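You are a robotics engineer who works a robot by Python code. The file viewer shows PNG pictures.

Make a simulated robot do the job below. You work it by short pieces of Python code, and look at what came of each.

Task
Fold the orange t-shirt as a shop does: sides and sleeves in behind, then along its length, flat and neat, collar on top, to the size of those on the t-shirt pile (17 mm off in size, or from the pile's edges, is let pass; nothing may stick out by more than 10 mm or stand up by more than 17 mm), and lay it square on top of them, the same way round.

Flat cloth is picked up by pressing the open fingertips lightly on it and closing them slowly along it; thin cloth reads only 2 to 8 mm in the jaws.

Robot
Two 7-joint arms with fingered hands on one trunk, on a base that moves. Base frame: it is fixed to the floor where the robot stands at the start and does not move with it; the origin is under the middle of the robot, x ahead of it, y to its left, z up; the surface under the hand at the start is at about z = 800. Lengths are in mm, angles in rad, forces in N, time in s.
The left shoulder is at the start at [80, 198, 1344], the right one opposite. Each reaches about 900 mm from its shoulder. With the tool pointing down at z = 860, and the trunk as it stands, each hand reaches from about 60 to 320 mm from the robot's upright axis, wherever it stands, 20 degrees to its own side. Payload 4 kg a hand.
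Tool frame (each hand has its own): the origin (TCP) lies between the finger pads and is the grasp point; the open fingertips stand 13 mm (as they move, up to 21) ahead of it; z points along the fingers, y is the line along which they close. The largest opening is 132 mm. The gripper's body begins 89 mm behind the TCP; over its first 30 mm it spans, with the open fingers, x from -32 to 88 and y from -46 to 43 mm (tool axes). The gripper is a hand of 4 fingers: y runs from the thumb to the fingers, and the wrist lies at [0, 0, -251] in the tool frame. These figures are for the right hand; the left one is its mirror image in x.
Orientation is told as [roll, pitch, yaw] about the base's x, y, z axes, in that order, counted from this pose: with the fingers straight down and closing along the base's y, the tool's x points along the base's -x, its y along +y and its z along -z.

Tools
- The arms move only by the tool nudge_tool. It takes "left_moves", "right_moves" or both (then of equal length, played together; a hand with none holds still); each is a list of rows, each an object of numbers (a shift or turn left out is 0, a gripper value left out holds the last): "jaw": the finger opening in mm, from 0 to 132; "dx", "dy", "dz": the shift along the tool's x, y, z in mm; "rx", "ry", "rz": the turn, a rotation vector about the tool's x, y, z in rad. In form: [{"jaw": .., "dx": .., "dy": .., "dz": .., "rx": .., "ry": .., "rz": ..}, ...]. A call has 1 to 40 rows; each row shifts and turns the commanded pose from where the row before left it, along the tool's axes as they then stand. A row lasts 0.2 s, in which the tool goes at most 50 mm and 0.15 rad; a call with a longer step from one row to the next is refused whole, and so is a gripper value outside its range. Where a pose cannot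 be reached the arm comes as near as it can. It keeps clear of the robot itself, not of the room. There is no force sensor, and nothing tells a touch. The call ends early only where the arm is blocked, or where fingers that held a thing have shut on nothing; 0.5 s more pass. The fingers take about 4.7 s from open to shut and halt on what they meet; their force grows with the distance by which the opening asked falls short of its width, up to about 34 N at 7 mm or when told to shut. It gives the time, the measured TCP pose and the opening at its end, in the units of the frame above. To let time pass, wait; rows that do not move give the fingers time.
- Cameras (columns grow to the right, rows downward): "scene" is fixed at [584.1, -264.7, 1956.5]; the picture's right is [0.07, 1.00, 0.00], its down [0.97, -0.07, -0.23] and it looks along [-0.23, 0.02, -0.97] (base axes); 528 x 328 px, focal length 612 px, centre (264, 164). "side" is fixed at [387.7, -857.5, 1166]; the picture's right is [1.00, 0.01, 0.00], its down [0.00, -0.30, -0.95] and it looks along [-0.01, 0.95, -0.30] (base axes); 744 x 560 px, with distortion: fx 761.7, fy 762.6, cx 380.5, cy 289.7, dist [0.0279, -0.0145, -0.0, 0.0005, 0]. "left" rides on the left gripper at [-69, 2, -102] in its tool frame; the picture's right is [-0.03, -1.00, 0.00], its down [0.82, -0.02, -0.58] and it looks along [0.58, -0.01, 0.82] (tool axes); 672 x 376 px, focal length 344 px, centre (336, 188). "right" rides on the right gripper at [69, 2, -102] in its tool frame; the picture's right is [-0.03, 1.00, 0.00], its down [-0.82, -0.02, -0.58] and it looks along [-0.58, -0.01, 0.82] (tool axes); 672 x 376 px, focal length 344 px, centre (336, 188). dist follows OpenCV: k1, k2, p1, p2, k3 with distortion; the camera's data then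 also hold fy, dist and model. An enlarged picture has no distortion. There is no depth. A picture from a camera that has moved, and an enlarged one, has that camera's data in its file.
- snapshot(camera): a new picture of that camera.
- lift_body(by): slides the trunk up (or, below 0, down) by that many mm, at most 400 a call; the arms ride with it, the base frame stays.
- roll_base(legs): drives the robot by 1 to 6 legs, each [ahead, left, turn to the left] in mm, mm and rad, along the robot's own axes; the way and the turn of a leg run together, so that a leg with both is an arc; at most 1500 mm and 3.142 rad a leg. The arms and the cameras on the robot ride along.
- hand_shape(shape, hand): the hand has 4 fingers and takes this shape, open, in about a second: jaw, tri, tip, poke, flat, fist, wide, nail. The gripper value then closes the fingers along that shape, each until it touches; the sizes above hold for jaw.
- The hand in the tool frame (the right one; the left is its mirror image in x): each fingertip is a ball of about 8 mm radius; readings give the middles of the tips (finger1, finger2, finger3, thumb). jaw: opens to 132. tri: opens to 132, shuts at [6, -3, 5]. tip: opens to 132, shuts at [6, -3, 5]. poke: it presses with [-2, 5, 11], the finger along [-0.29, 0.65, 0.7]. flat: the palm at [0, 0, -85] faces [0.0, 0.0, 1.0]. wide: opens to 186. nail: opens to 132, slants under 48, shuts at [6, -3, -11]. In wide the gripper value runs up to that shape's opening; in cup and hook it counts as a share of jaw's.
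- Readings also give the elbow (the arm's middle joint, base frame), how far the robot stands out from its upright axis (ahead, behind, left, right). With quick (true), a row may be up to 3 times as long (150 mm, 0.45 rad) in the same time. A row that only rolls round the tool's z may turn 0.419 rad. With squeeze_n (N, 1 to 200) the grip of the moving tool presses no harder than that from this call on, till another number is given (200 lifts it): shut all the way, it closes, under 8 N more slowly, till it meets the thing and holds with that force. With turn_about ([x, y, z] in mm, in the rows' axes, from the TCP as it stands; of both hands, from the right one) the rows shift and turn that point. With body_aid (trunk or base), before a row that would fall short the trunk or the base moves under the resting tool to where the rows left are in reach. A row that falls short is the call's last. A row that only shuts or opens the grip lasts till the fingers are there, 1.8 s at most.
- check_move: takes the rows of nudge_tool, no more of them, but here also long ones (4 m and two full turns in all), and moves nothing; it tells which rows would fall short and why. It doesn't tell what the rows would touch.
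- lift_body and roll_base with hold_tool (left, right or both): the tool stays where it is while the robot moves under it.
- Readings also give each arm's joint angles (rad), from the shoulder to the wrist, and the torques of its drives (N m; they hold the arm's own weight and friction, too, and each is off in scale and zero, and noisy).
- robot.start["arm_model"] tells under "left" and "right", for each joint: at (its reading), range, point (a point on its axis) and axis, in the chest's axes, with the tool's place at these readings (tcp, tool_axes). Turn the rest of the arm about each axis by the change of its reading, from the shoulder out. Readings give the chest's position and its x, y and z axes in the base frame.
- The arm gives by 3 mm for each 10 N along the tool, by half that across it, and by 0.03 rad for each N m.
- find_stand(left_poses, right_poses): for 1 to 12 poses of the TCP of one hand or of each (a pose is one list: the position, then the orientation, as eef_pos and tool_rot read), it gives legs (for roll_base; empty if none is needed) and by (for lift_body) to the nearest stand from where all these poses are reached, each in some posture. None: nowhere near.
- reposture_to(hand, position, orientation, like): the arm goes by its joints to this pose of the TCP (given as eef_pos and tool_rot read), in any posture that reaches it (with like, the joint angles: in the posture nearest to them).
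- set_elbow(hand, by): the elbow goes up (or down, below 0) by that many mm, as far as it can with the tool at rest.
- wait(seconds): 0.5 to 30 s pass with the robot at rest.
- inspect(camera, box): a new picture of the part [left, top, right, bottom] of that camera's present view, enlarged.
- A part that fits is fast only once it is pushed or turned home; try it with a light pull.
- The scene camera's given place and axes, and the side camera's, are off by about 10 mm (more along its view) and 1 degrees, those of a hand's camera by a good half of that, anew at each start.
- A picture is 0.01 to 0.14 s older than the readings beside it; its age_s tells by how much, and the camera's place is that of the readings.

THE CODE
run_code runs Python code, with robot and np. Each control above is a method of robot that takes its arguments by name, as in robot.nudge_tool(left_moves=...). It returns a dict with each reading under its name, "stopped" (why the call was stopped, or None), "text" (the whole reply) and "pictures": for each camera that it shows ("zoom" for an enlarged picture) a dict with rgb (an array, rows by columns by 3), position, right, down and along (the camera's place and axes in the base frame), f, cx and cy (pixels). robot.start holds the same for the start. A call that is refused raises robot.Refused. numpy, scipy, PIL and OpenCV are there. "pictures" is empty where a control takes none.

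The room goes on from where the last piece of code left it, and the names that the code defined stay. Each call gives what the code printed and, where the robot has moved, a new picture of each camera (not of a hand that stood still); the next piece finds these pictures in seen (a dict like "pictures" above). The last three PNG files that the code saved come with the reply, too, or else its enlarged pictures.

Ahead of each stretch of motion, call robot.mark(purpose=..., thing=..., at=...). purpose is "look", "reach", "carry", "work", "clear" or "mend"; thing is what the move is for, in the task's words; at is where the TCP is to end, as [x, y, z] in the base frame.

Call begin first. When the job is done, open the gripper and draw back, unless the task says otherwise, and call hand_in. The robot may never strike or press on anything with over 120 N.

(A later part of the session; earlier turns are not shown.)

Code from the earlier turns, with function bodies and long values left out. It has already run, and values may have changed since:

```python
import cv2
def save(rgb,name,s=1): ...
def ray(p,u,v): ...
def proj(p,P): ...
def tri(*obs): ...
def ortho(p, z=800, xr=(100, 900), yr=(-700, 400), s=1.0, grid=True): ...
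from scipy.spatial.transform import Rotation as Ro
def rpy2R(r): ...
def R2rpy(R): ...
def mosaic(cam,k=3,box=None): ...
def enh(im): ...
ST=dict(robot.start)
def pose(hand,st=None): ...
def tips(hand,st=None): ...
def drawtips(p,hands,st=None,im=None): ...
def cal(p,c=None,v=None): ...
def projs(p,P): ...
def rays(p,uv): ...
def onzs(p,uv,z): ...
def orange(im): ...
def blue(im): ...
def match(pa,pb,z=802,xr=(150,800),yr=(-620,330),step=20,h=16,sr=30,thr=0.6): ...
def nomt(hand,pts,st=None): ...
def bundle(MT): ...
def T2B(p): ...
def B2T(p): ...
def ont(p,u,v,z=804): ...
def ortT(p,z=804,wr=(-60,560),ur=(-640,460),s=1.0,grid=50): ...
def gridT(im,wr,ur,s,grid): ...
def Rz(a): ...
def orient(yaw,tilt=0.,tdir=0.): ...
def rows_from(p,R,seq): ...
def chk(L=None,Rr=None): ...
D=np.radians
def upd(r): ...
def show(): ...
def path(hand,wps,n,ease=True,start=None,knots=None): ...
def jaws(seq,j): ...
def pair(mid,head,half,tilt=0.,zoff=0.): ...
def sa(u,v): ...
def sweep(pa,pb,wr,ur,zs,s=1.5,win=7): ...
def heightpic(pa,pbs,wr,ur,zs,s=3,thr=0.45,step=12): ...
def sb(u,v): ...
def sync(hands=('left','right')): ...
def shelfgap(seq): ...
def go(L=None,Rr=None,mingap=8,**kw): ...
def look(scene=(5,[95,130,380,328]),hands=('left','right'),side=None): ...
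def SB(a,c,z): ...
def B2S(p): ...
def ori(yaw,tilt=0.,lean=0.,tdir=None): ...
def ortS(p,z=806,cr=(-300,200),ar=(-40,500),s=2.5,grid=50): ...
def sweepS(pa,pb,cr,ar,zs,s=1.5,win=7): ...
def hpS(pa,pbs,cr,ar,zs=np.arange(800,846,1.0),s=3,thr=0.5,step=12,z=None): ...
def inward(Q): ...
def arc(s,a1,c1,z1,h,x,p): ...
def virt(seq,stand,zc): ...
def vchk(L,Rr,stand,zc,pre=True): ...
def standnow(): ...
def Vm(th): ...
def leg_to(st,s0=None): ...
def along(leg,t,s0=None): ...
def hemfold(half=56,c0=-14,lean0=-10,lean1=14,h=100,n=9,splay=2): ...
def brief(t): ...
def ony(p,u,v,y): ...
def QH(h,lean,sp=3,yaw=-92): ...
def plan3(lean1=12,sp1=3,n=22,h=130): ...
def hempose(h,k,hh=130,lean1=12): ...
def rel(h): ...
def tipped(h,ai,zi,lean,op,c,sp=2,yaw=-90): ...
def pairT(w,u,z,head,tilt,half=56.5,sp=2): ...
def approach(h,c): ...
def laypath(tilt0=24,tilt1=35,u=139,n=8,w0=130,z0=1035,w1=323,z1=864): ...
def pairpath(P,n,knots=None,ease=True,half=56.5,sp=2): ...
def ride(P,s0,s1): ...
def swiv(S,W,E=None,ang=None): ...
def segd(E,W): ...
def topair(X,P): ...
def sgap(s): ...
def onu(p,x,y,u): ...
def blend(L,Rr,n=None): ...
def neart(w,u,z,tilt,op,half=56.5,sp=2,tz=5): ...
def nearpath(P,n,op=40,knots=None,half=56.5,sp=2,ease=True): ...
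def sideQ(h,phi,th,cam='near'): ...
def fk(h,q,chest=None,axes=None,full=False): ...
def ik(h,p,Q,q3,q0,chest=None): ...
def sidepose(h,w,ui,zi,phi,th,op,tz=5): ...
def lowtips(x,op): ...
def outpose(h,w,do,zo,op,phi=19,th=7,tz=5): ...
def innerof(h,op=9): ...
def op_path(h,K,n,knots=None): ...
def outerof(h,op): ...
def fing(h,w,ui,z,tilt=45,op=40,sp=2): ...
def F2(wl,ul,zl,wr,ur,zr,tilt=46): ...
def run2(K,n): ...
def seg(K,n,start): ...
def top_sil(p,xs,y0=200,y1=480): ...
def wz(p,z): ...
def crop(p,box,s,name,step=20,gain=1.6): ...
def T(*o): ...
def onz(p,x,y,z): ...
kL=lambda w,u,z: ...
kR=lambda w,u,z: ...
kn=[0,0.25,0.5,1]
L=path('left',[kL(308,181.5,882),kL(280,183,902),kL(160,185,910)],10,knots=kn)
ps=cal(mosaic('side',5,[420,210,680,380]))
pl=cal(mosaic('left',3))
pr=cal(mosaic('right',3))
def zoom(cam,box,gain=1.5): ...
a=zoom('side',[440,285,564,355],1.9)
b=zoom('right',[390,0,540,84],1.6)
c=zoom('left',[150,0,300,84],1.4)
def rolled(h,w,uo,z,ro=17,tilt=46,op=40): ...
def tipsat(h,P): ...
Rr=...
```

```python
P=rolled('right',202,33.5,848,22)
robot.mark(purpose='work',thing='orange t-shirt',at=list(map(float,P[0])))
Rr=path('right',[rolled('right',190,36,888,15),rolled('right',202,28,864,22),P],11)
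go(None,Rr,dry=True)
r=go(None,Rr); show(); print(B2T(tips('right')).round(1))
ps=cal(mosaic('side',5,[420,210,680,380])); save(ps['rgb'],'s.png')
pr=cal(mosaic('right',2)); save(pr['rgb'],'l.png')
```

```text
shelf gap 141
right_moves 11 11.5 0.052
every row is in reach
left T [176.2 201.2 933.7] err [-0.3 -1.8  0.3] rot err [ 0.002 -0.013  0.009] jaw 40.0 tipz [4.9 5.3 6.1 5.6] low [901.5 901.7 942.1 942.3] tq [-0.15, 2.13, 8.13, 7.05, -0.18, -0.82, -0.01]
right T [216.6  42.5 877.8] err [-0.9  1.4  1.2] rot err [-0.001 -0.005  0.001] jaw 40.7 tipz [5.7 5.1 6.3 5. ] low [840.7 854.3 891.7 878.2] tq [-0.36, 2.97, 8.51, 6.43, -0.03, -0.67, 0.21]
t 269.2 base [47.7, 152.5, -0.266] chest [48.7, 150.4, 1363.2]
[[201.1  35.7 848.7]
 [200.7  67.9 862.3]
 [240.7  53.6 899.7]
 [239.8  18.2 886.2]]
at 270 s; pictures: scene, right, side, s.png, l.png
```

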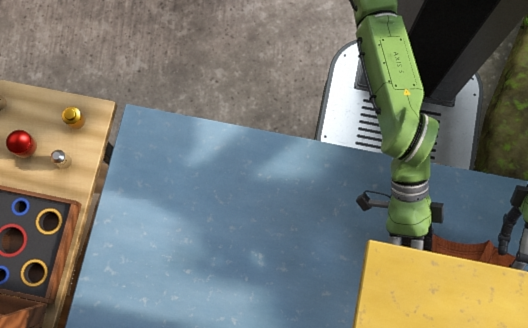

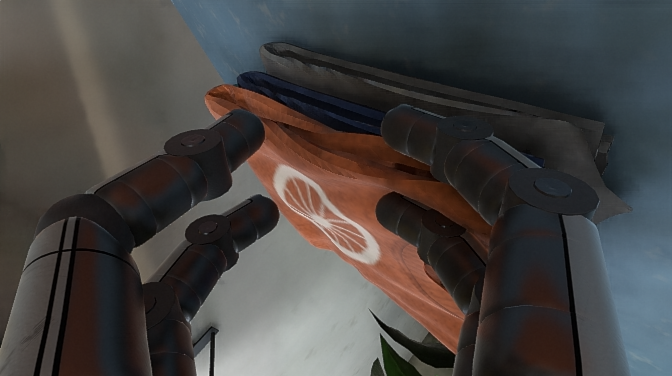

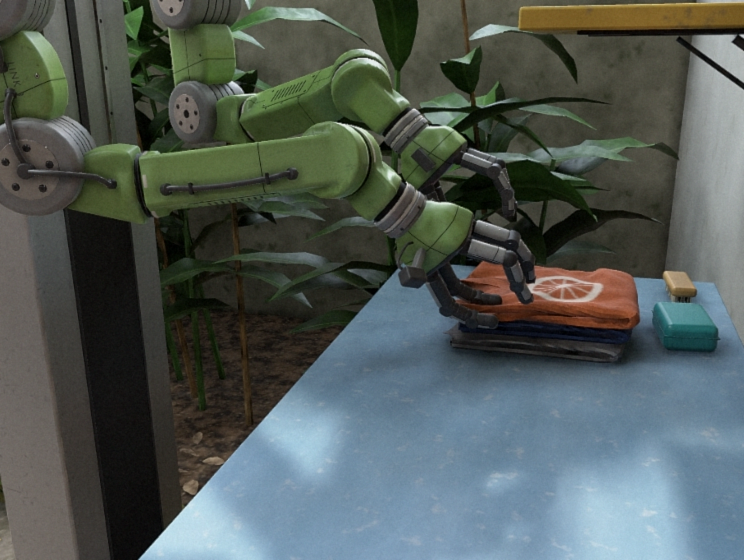

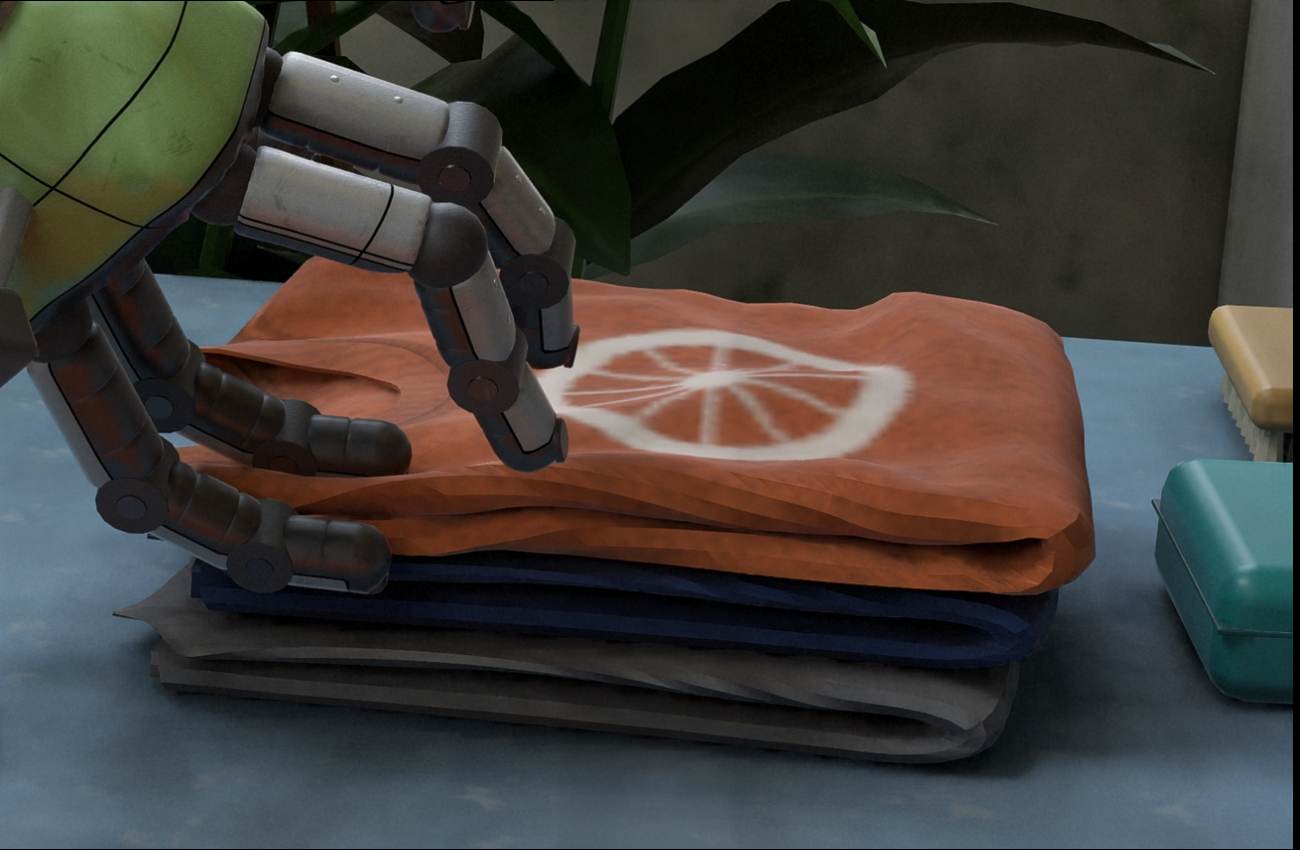

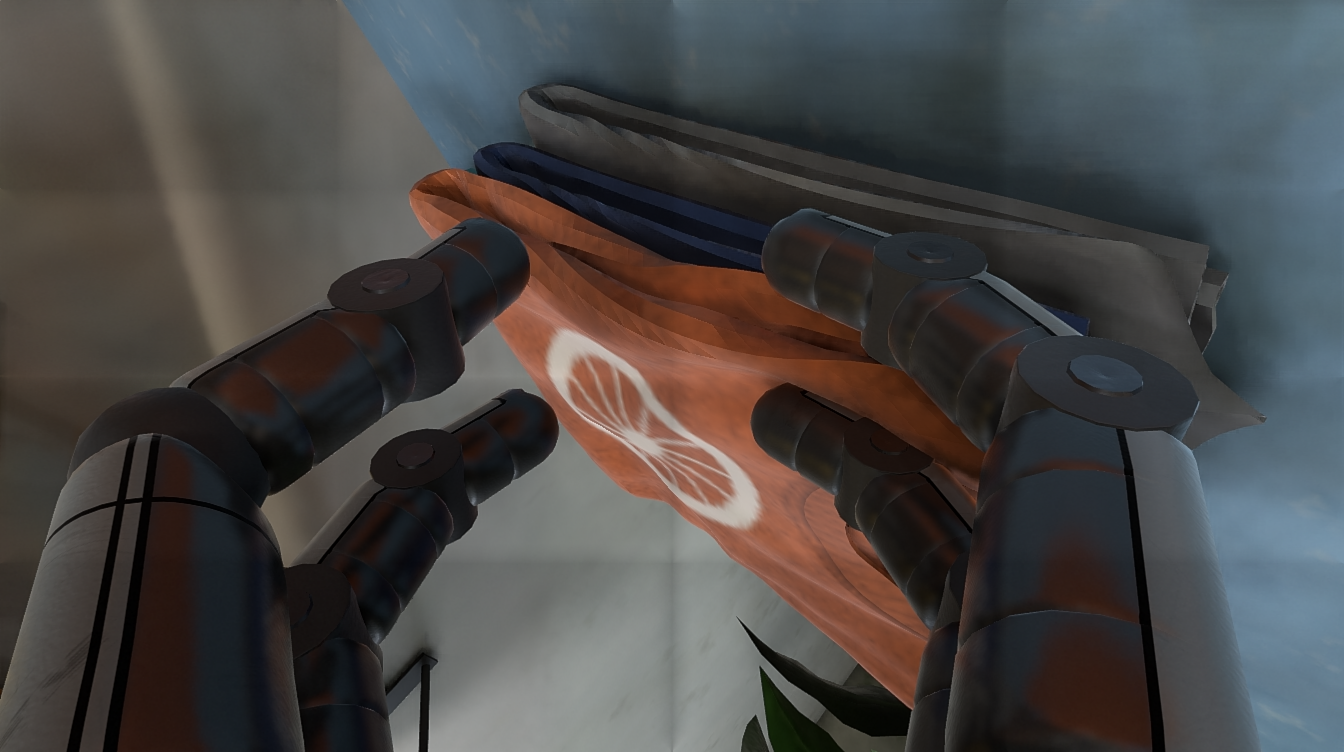

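```python
P=rolled('right',202,44,848,22)
robot.mark(purpose='work',thing='orange t-shirt',at=list(map(float,P[0])))
r=go(None,path('right',[P],4)); show(); print(B2T(tips('right')).round(1))
ps=cal(mosaic('side',5,[420,210,680,380])); save(ps['rgb'],'s.png')
pr=cal(mosaic('right',2)); pl=cal(mosaic('left',2)); save(np.vstack([pl['rgb'],pr['rgb']]),'l.png',0.9)
save(np.hstack([ortT(pr,848,(120,390),(10,110),4,10),ortT(pl,848,(120,390),(170,280),4,10)]),'o.png')
```

```text
left T [176.1 201.2 933.7] err [-0.4 -1.8  0.3] rot err [ 0.002 -0.013  0.009] jaw 40.0 tipz [4.9 5.3 6.1 5.6] low [901.5 901.7 942.1 942.3] tq [-0.29, 2.14, 8.23, 6.93, -0.17, -0.79, 0.01]
right T [216.3  53.  878. ] err [-1.3  1.5  1.4] rot err [-0.001 -0.005  0.001] jaw 40.7 tipz [5.7 5.1 6.3 5. ] low [840.9 854.5 891.9 878.4] tq [-0.52, 4.11, 8.43, 6.16, -0.06, -0.75, 0.23]
t 271.5 base [47.7, 152.5, -0.266] chest [48.6, 150.4, 1363.1]
[[200.8  46.1 848.9]
 [200.4  78.4 862.5]
 [240.4  64.1 899.9]
 [239.4  28.7 886.4]]
at 272 s; pictures: scene, right, side, s.png, l.png, o.png
```

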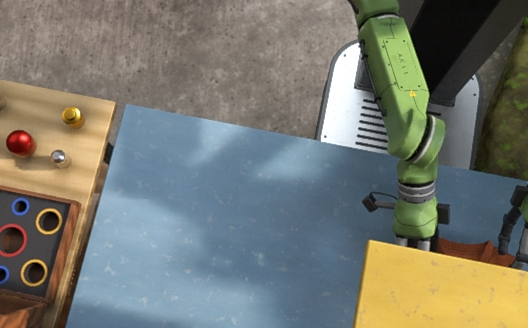

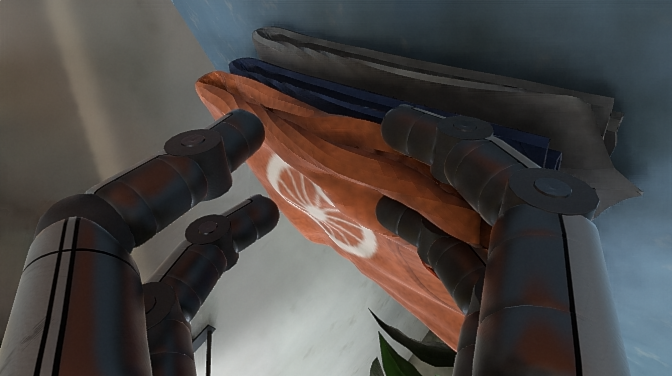

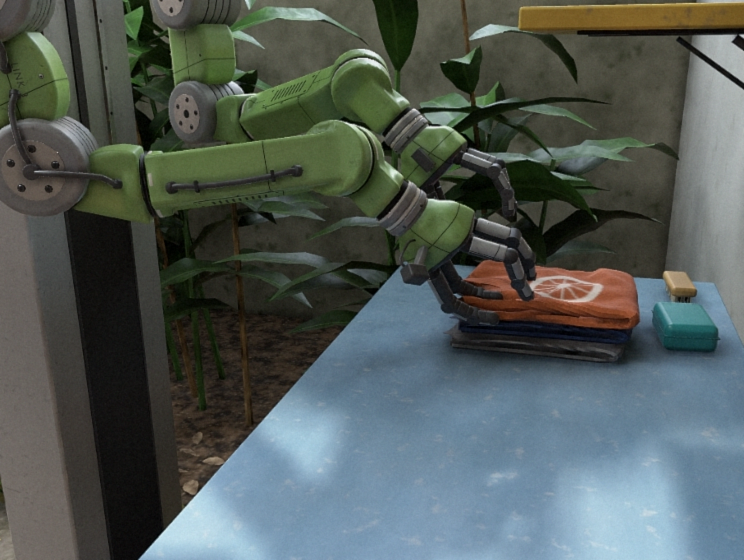

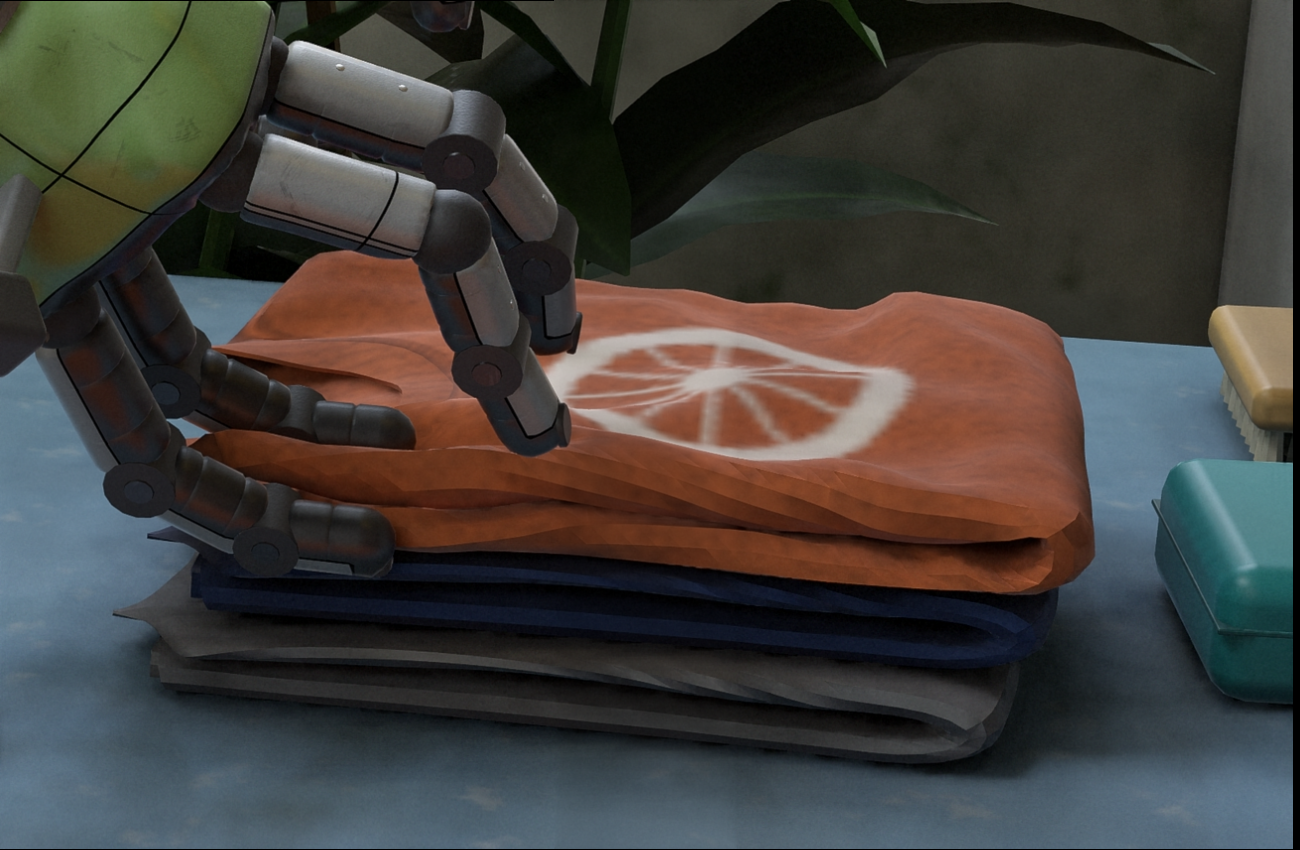

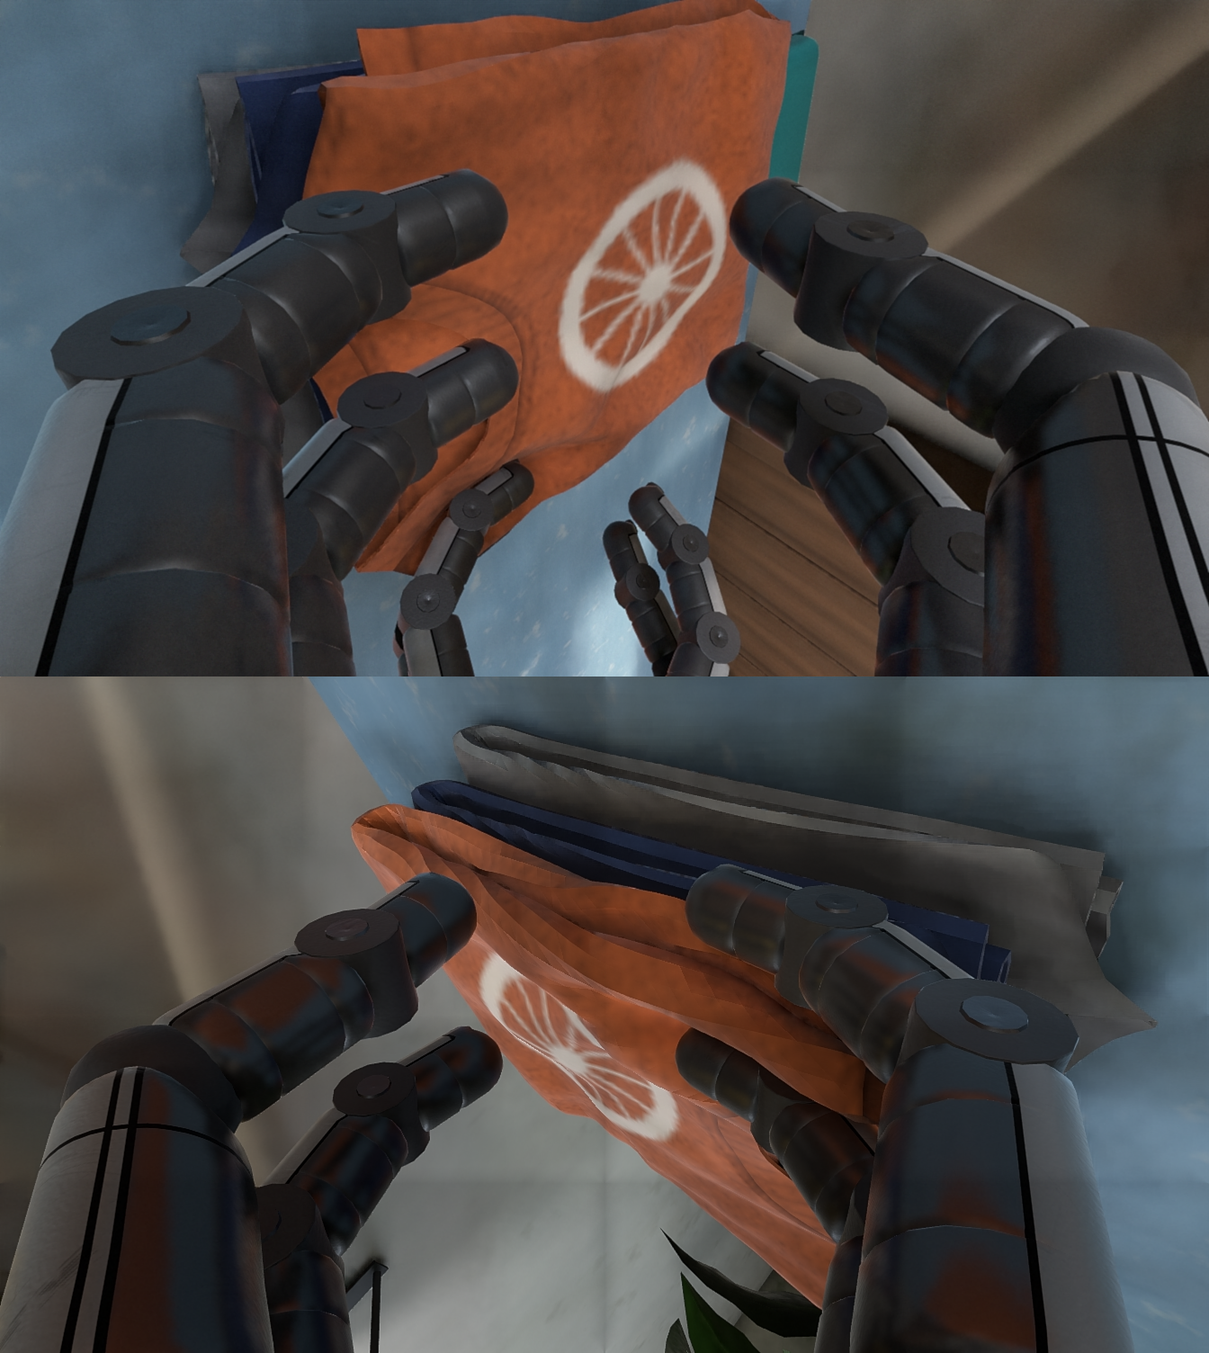

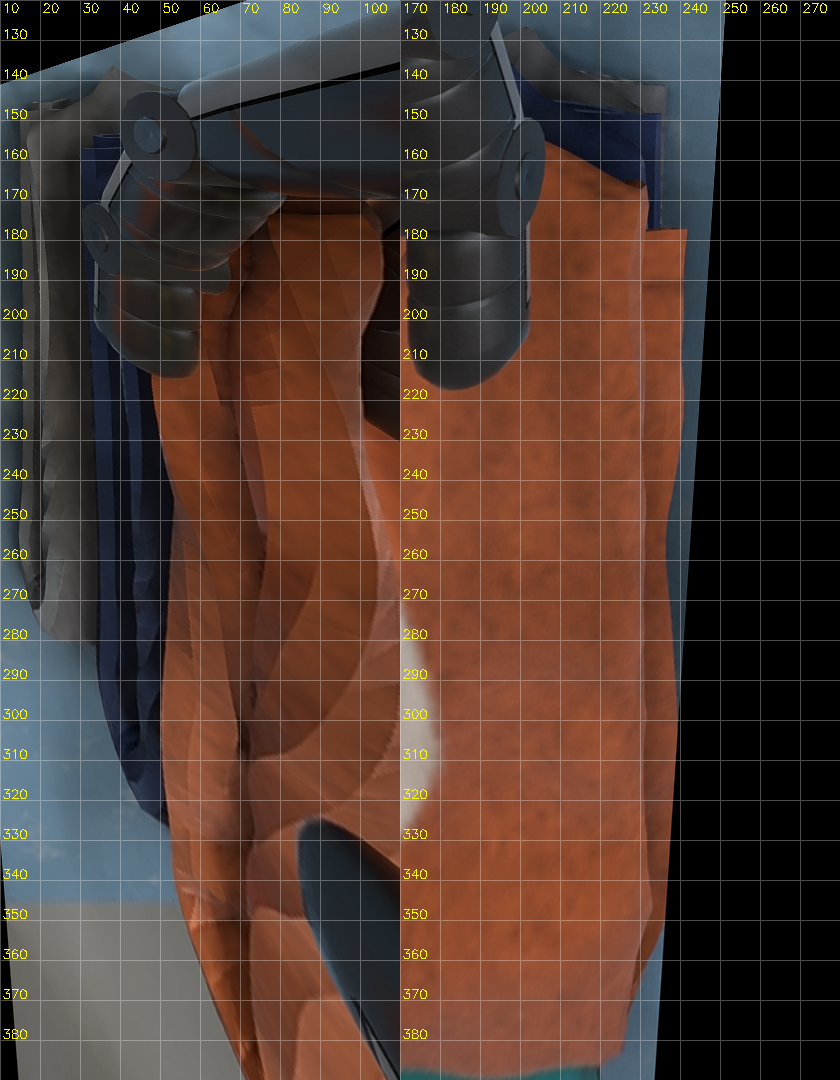

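```python
P=kR(160,101,910)
robot.mark(purpose='clear',thing='orange t-shirt',at=list(map(float,P[0])))
Rr=path('right',[rolled('right',202,40,858,22),rolled('right',199,34,876,20),rolled('right',185,42,897,11),P],10)
r=go(None,Rr); show()
ps=cal(mosaic('side',5,[420,210,680,380])); save(ps['rgb'],'s.png')
pl=cal(mosaic('left',3)); pr=cal(mosaic('right',3)); save(np.vstack([pl['rgb'],pr['rgb']]),'l.png',0.6)
V4=dict(l=pl,r=pr,s=ps)
print(B2T(pl['position']),B2T(pr['position']))
save(np.hstack([ortT(pr,848,(120,390),(10,110),4,10),ortT(pl,848,(120,390),(170,280),4,10)]),'o.png')
```

```text
left T [176.2 201.4 933.6] err [-0.3 -1.6  0.2] rot err [ 0.002 -0.013  0.009] jaw 40.0 tipz [4.9 5.3 6.1 5.6] low [901.4 901.6 942.  942.2] tq [-0.23, 2.06, 8.03, 7.09, -0.12, -0.82, 0.03]
right T [174.8  84.3 934.6] err [-1.   1.8  1.4] rot err [-0.002 -0.002 -0.002] jaw 40.7 tipz [5.7 5.1 6.3 5. ] low [901.8 903.1 943.2 943. ] tq [0.23, 3.78, 9.18, 6.43, -0.53, -0.72, 0.21]
t 274.3 base [47.7, 152.5, -0.266] chest [48.9, 150.8, 1363.1]
[100.83254444 267.98640779 997.94431697] [  99.38782283    8.92663222 1000.95722292]
at 274 s; pictures: scene, right, side, s.png, l.png, o.png
```

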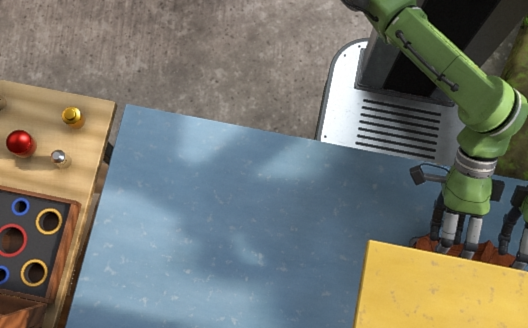

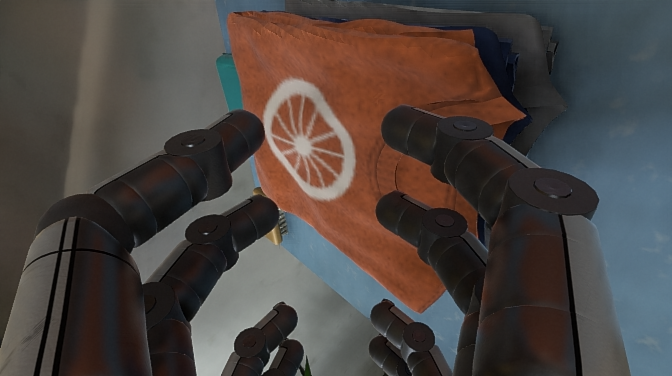

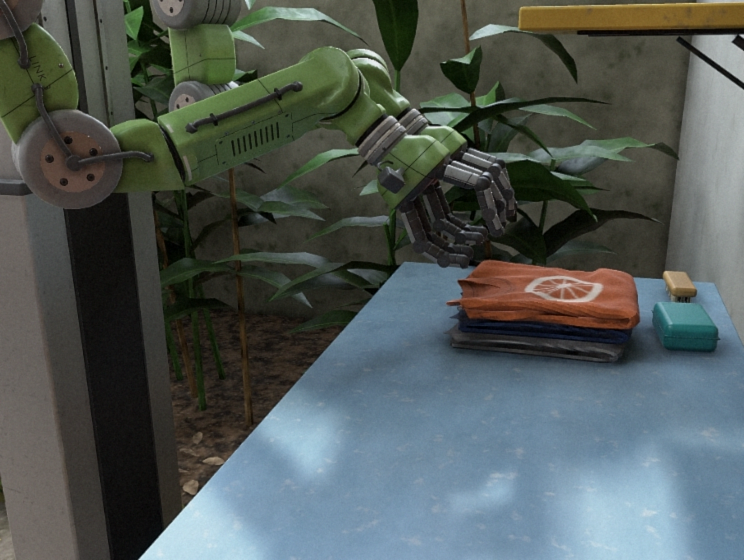

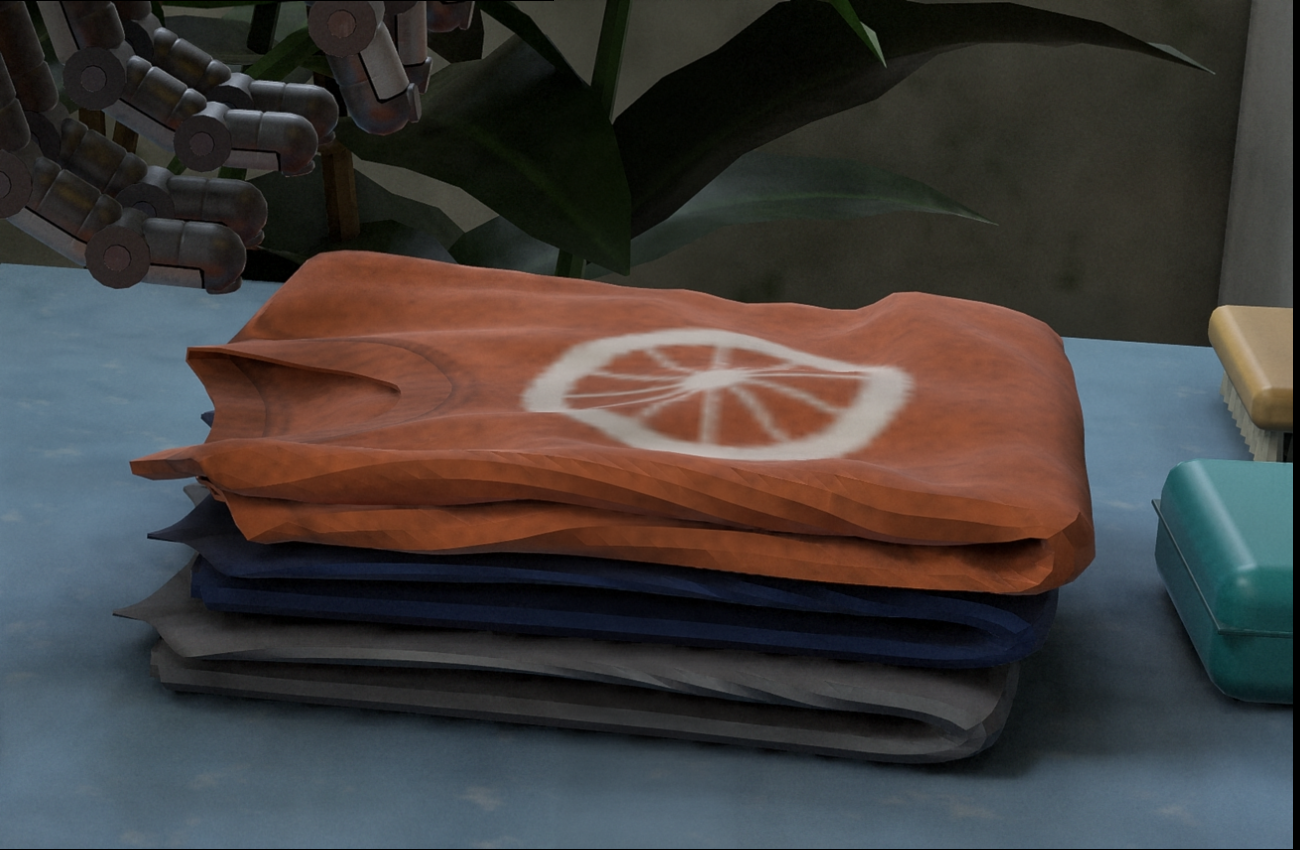

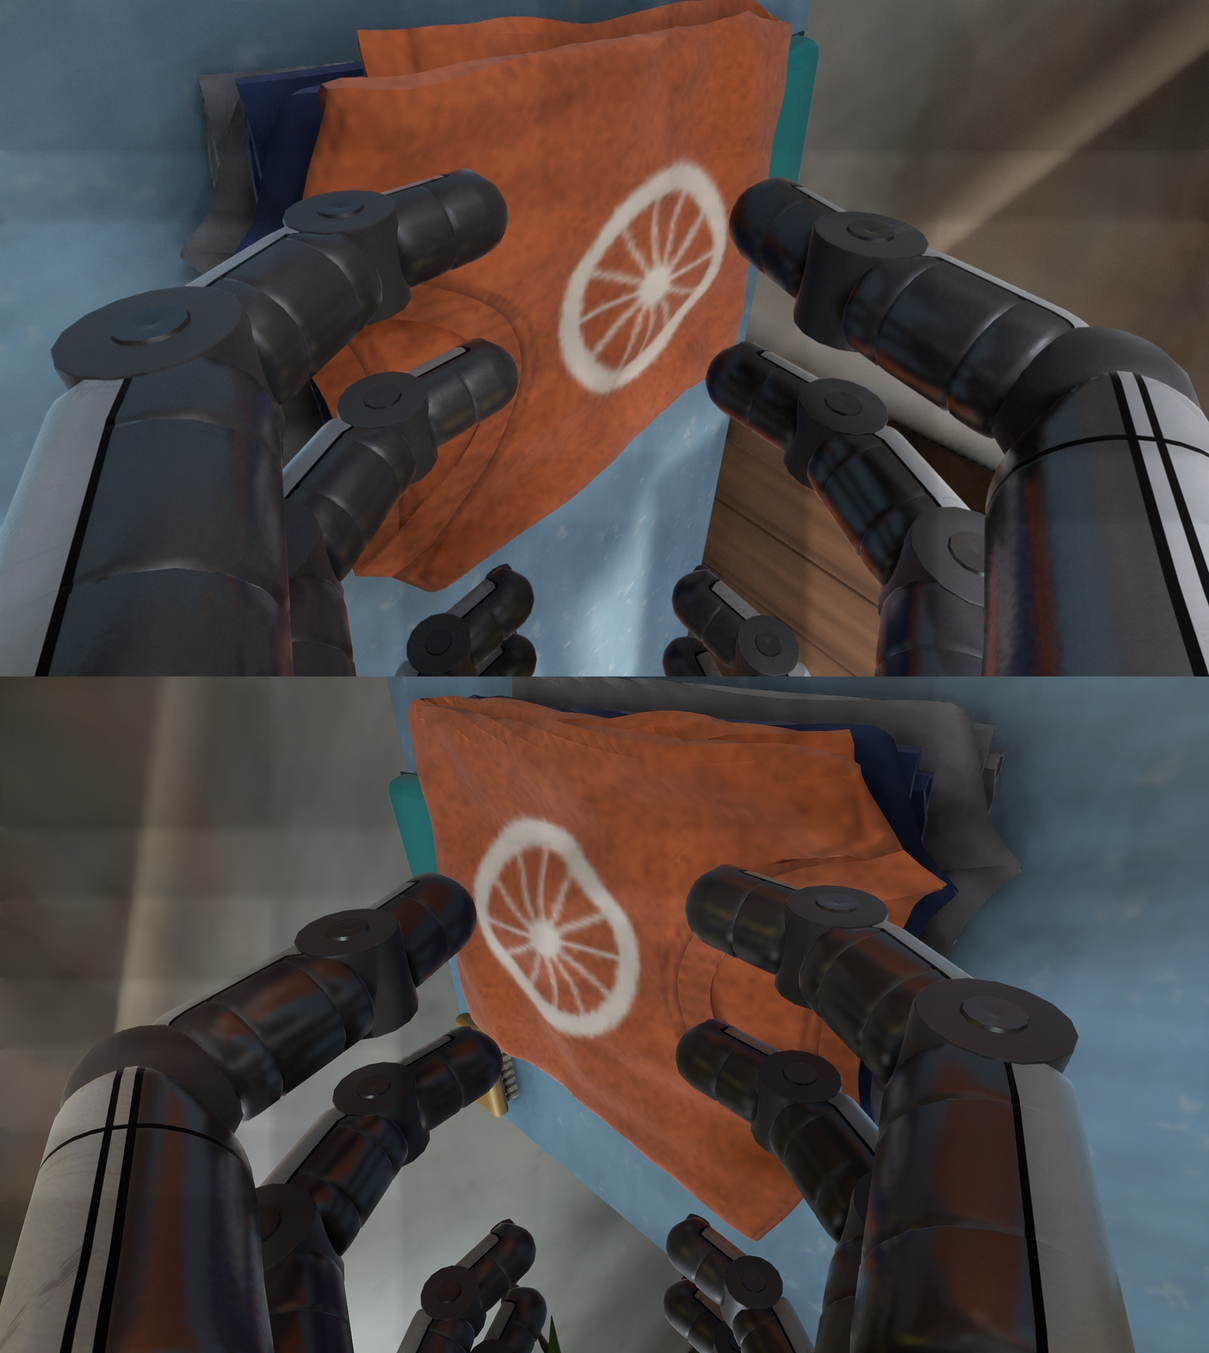

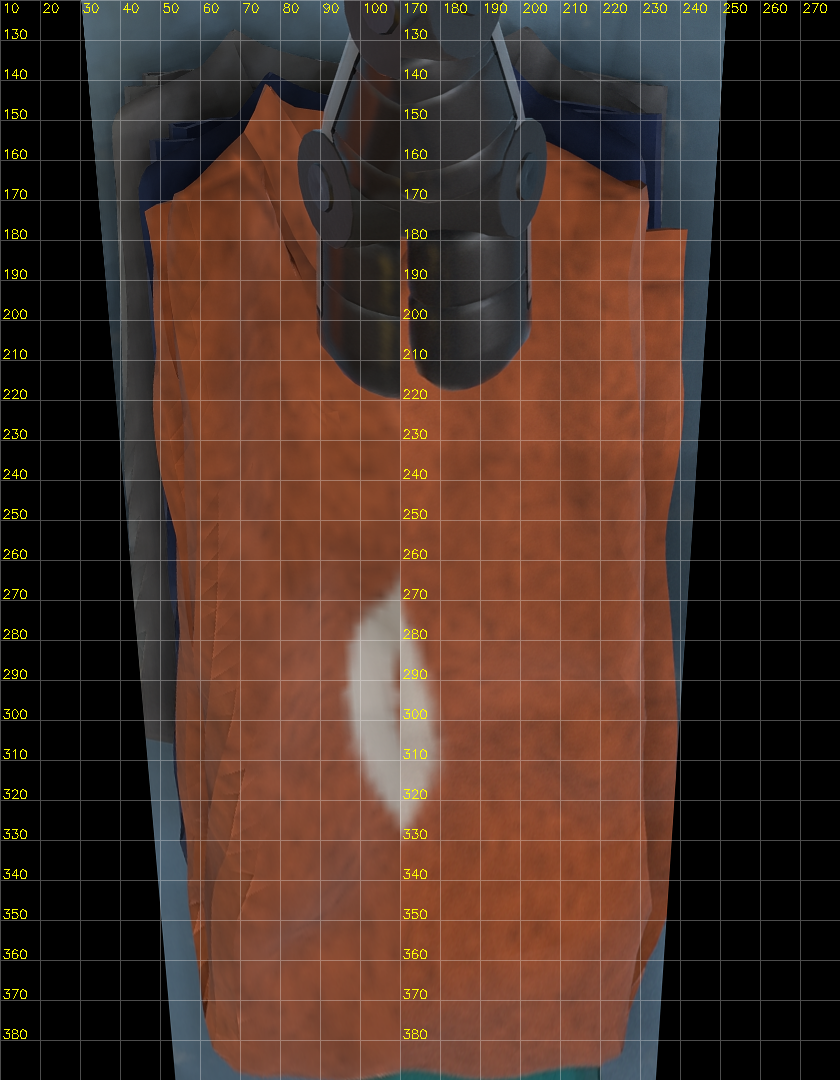

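```python
show()
for ro in (10,14,17,19,22):
  for tilt in (46,41):
    P=rolled('left',213,237,848,ro,tilt)
    L=path('left',[rolled('left',197,246,890,ro*0.7,tilt),rolled('left',213,256,866,ro,tilt),rolled('left',213,250,848,ro,tilt),P],14)
    print(ro,tilt,tipsat('left',P)[:2].tolist()); go(L,None,dry=True)
print(ST['left_joint angles'],ST['left_elbow'])
```

```text
left T [176.2 201.4 933.6] err [-0.3 -1.6  0.2] rot err [ 0.002 -0.013  0.009] jaw 40.0 tipz [4.9 5.3 6.1 5.6] low [901.4 901.6 942.  942.2] tq [-0.23, 2.06, 8.03, 7.09, -0.12, -0.82, 0.03]
right T [174.8  84.3 934.6] err [-1.   1.8  1.4] rot err [-0.002 -0.002 -0.002] jaw 40.7 tipz [5.7 5.1 6.3 5. ] low [901.8 903.1 943.2 943. ] tq [0.23, 3.78, 9.18, 6.43, -0.53, -0.72, 0.21]
t 274.3 base [47.7, 152.5, -0.266] chest [48.9, 150.8, 1363.1]
10 46 [[212.7, 237.0, 847.8], [213.1, 201.4, 853.9]]
shelf gap 138
left_moves 14 11.4 0.022
left hand would fall short: row 8, 9, 10 (row 8: joint 5 at its end (1 is at the shoulder); short by 3.0 mm and 0.0 rad; another posture of the arm reaches the last pose; with body_aid the robot looks for a place from which the rows are in reach)
10 41 [[212.6, 237.0, 847.8], [213.0, 201.4, 853.9]]
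shelf gap 121
left_moves 14 11.5 0.027
left hand would fall short: row 11 (row 11: joint 3, 5 at its end (1 is at the shoulder); short by 11.0 mm and 0.017 rad; another posture of the arm reaches the last pose; with body_aid the robot looks for a place from which the rows are in reach)
14 46 [[212.7, 236.9, 847.8], [213.1, 201.9, 856.4]]
shelf gap 138
left_moves 14 11.5 0.032
left hand would fall short: row 7, 8, 9 (row 7: joint 5 at its end (1 is at the shoulder); short by 6.0 mm and 0.017 rad; another posture of the arm reaches the last pose; with body_aid the robot looks for a place from which the rows are in reach)
14 41 [[212.6, 237.0, 847.8], [213.0, 201.9, 856.4]]
shelf gap 122
left_moves 14 11.6 0.035
left hand would fall short: row 8, 9, 11 (row 8: joint 5 at its end (1 is at the shoulder); short by 10.0 mm and 0.017 rad; another posture of the arm reaches the last pose; with body_aid the robot looks for a place from which the rows are in reach)
17 46 [[212.7, 236.9, 847.8], [213.1, 202.4, 858.2]]
shelf gap 138
left_moves 14 11.5 0.039
left hand would fall short: row 6, 7, 8, 9, 11 (row 6: joint 5 at its end (1 is at the shoulder); short by 4.0 mm and 0.017 rad; another posture of the arm reaches the last pose; with body_aid the robot looks for a place from which the rows are in reach)
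17 41 [[212.6, 236.9, 847.8], [213.0, 202.4, 858.2]]
shelf gap 123
left_moves 14 11.7 0.042
left hand would fall short: row 7, 8, 9, 11 (row 7: joint 5 at its end (1 is at the shoulder); short by 8.0 mm and 0.035 rad; another posture of the arm reaches the last pose; with body_aid the robot looks for a place from which the rows are in reach)
19 46 [[212.7, 236.9, 847.8], [213.1, 202.8, 859.4]]
shelf gap 138
left_moves 14 11.6 0.044
left hand would fall short: row 6, 7, 8, 9, 11 (row 6: joint 5 at its end (1 is at the shoulder); short by 7.0 mm and 0.035 rad; another posture of the arm reaches the last pose; with body_aid the robot looks for a place from which the rows are in reach)
19 41 [[212.6, 236.9, 847.8], [213.0, 202.8, 859.4]]
shelf gap 123
left_moves 14 11.7 0.046
left hand would fall short: row 6, 7, 8, 9, 10 (row 6: joint 5 at its end (1 is at the shoulder); short by 4.0 mm and 0.017 rad; another posture of the arm reaches the last pose; with body_aid the robot looks for a place from which the rows are in reach)
22 46 [[212.7, 236.9, 847.8], [213.1, 203.4, 861.2]]
shelf gap 138
left_moves 14 11.7 0.05
left hand would fall short: row 6, 7, 8, 9, 10 (row 6: joint 5 at its end (1 is at the shoulder); short by 8.0 mm and 0.052 rad; another posture of the arm reaches the last pose; with body_aid the robot looks for a place from which the rows are in reach)
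22 41 [[212.6, 236.9, 847.8], [213.0, 203.4, 861.2]]
shelf gap 124
left_moves 14 11.9 0.052
left hand would fall short: row 6, 7, 8, 9, 10, 11 (row 6: joint 5 at its end (1 is at the shoulder); short by 7.0 mm and 0.035 rad; another posture of the arm reaches the last pose; with body_aid the robot looks for a place from which the rows are in reach)
[-0.358, -0.644, 0.478, 2.016, 2.503, 1.272, 0.037] [101.0, 375.0, 1057.0]
at 274 s; pictures: scene, side
```

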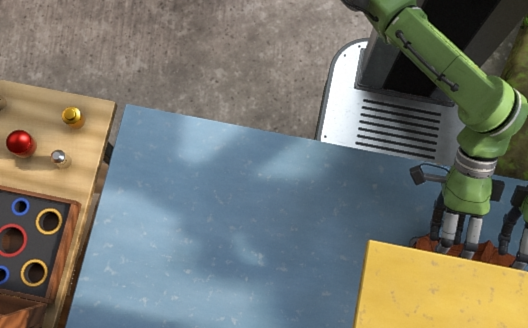

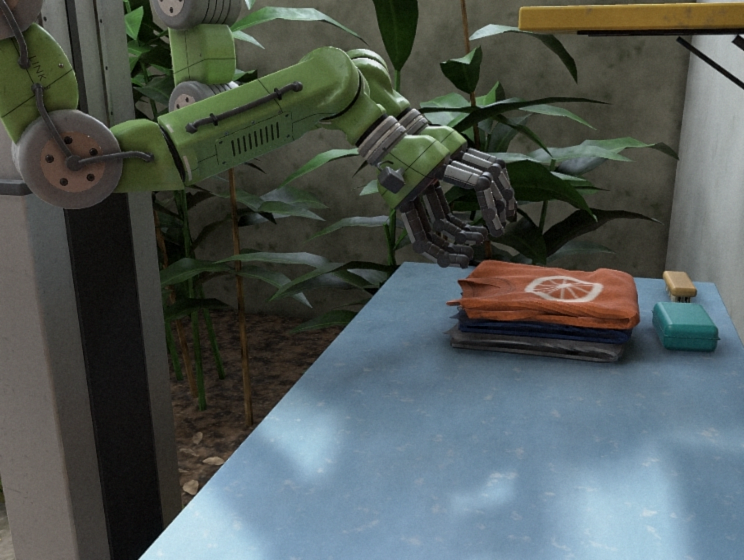

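```python
pl,pr,ps=V4['l'],V4['r'],V4['s']
# far silhouette of the left camera = the right ridge
im=pl['rgb'].astype(int); m=(im[...,0]-im[...,2]>45)&(im[...,0]>1.45*im[...,1])
for x in range(720,1180,60):
    y=600+np.max(np.nonzero(m[600:1000,x])[0]); print(x,y,[onu(pl,x,y,u).tolist() for u in (60,70,85)])
print('near crest',[onu(ps,x,y,62).tolist() for x,y in [(300,447),(430,449),(560,449),(700,460)]])
print('R tip',T((pr,1576,350),(ps,130,461)),'R hem',T((pr,1417,88),(ps,246,541)),'L tip',onu(ps,187,348,181),'fold',onu(ps,1095,550,62),onu(ps,1084,440,130))
endL=fing('left',35,222,985,30,100,1); endR=fing('right',35,-25,985,30,100,2)
L=path('left',[fing('left',110,195,945,41,60,1),endL],12); Rr=path('right',[fing('right',110,60,945,41,60,2),endR],12)
J=np.linspace(40,100,13)[1:].round(0).tolist()
L=jaws(L,J); Rr=jaws(Rr,J)
go(L,Rr,dry=True); print(B2T(endL[0]),B2T(endR[0]))
```

```text
720 984 [[157.2, 60.0, 865.7], [154.5, 70.0, 872.0], [150.5, 85.0, 881.6]]
780 951 [[171.3, 60.0, 868.3], [167.9, 70.0, 874.6], [162.9, 85.0, 883.9]]
840 907 [[188.3, 60.0, 868.8], [184.1, 70.0, 875.0], [177.7, 85.0, 884.4]]
900 866 [[206.1, 60.0, 870.1], [201.0, 70.0, 876.2], [193.4, 85.0, 885.4]]
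960 823 [[225.9, 60.0, 870.9], [219.9, 70.0, 877.0], [210.9, 85.0, 886.2]]
1020 769 [[250.6, 60.0, 869.1], [243.4, 70.0, 875.3], [232.6, 85.0, 884.6]]
1080 708 [[280.6, 60.0, 865.2], [272.0, 70.0, 871.6], [259.0, 85.0, 881.2]]
1140 651 [[313.8, 60.0, 861.9], [303.5, 70.0, 868.5], [288.2, 85.0, 878.3]]
near crest [[182.2, 62.0, 864.6], [213.4, 62.0, 866.7], [244.0, 62.0, 869.3], [276.5, 62.0, 869.4]]
R tip (array([139. ,  74. , 853.6]), array([0.7, 0.7])) R hem (array([172.9,  46.2, 845.6]), array([0.9, 0.9])) L tip [133.9 181.  850.1] fold [366.4  62.  855.2] [366.2 130.  859.6]
shelf gap 140
shelf gap 140
left_moves 12 13.8 0.036
right_moves 12 18.8 0.033
every row is in reach
[  82.88692584  240.08452055 1018.05741143] [  83.04509182  -43.16353237 1017.78345991]
at 274 s; pictures: scene, side
```

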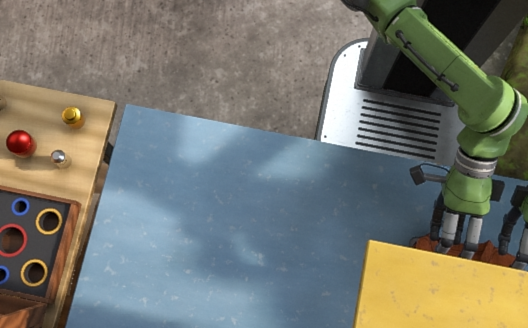

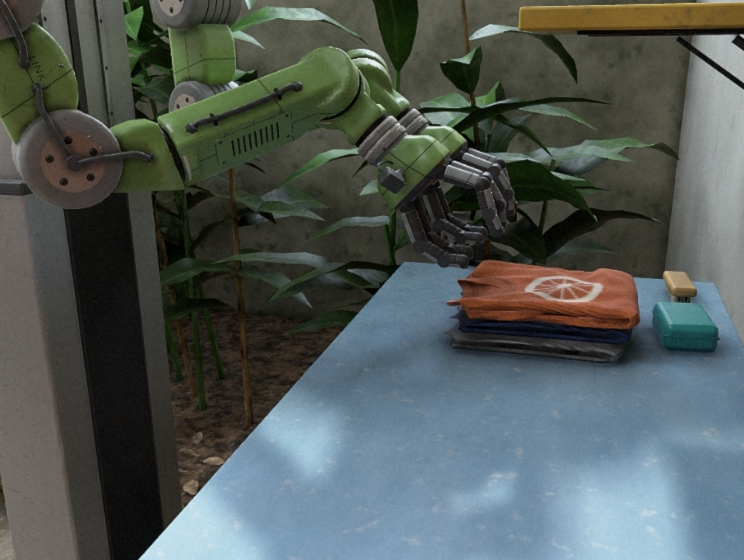

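```python
robot.mark(purpose='clear',thing='orange t-shirt',at=list(map(float,endL[0])))
r=go(L,Rr); show()
ps=cal(mosaic('side',5,[420,210,680,380])); save(ps['rgb'],'s.png')
pc=cal(mosaic('scene',5,[400,200,528,290])); save(pc['rgb'],'c.png',1.5)
pl=cal(mosaic('left',2)); pr=cal(mosaic('right',2)); save(np.vstack([pl['rgb'],pr['rgb']]),'l.png',0.9)
d=np.abs(cv2.GaussianBlur(ps['rgb'].astype(np.float32),(0,0),2)-cv2.GaussianBlur(V4['s']['rgb'].astype(np.float32),(0,0),2))
for x,y in top_sil(ps,range(340,1060,120)): print(x,y,onu(ps,x,y,222))
```

```text
left T [  81.4  236.5 1017.2] err [-2.4 -3.1 -0.9] rot err [-0.003 -0.015  0.009] jaw 99.4 tipz [5.7 5.7 6.5 5.5] low [ 974.3  975.1 1033.4 1034.1] tq [-0.3, -0.08, 7.87, 6.44, -0.01, -0.55, 0.04]
right T [  81.6  -41.8 1019. ] err [-1.1  1.7  1.2] rot err [-0.001 -0.003 -0.004] jaw 98.6 tipz [6.1 5.3 5.6 4.7] low [ 976.2  977.5 1036.1 1035.9] tq [-0.3, 0.0, 8.18, 5.54, -0.26, -0.42, 0.23]
t 277.8 base [47.7, 152.5, -0.266] chest [48.0, 150.5, 1363.2]
340 252 [169.6 222.  868.7]
460 267 [203.2 222.  866.7]
580 281 [236.3 222.  865. ]
700 294 [268.8 222.  863.7]
820 309 [300.9 222.  861.7]
940 297 [332.  222.  867.4]
at 278 s; pictures: scene, right, left, side, s.png, c.png, l.png
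```

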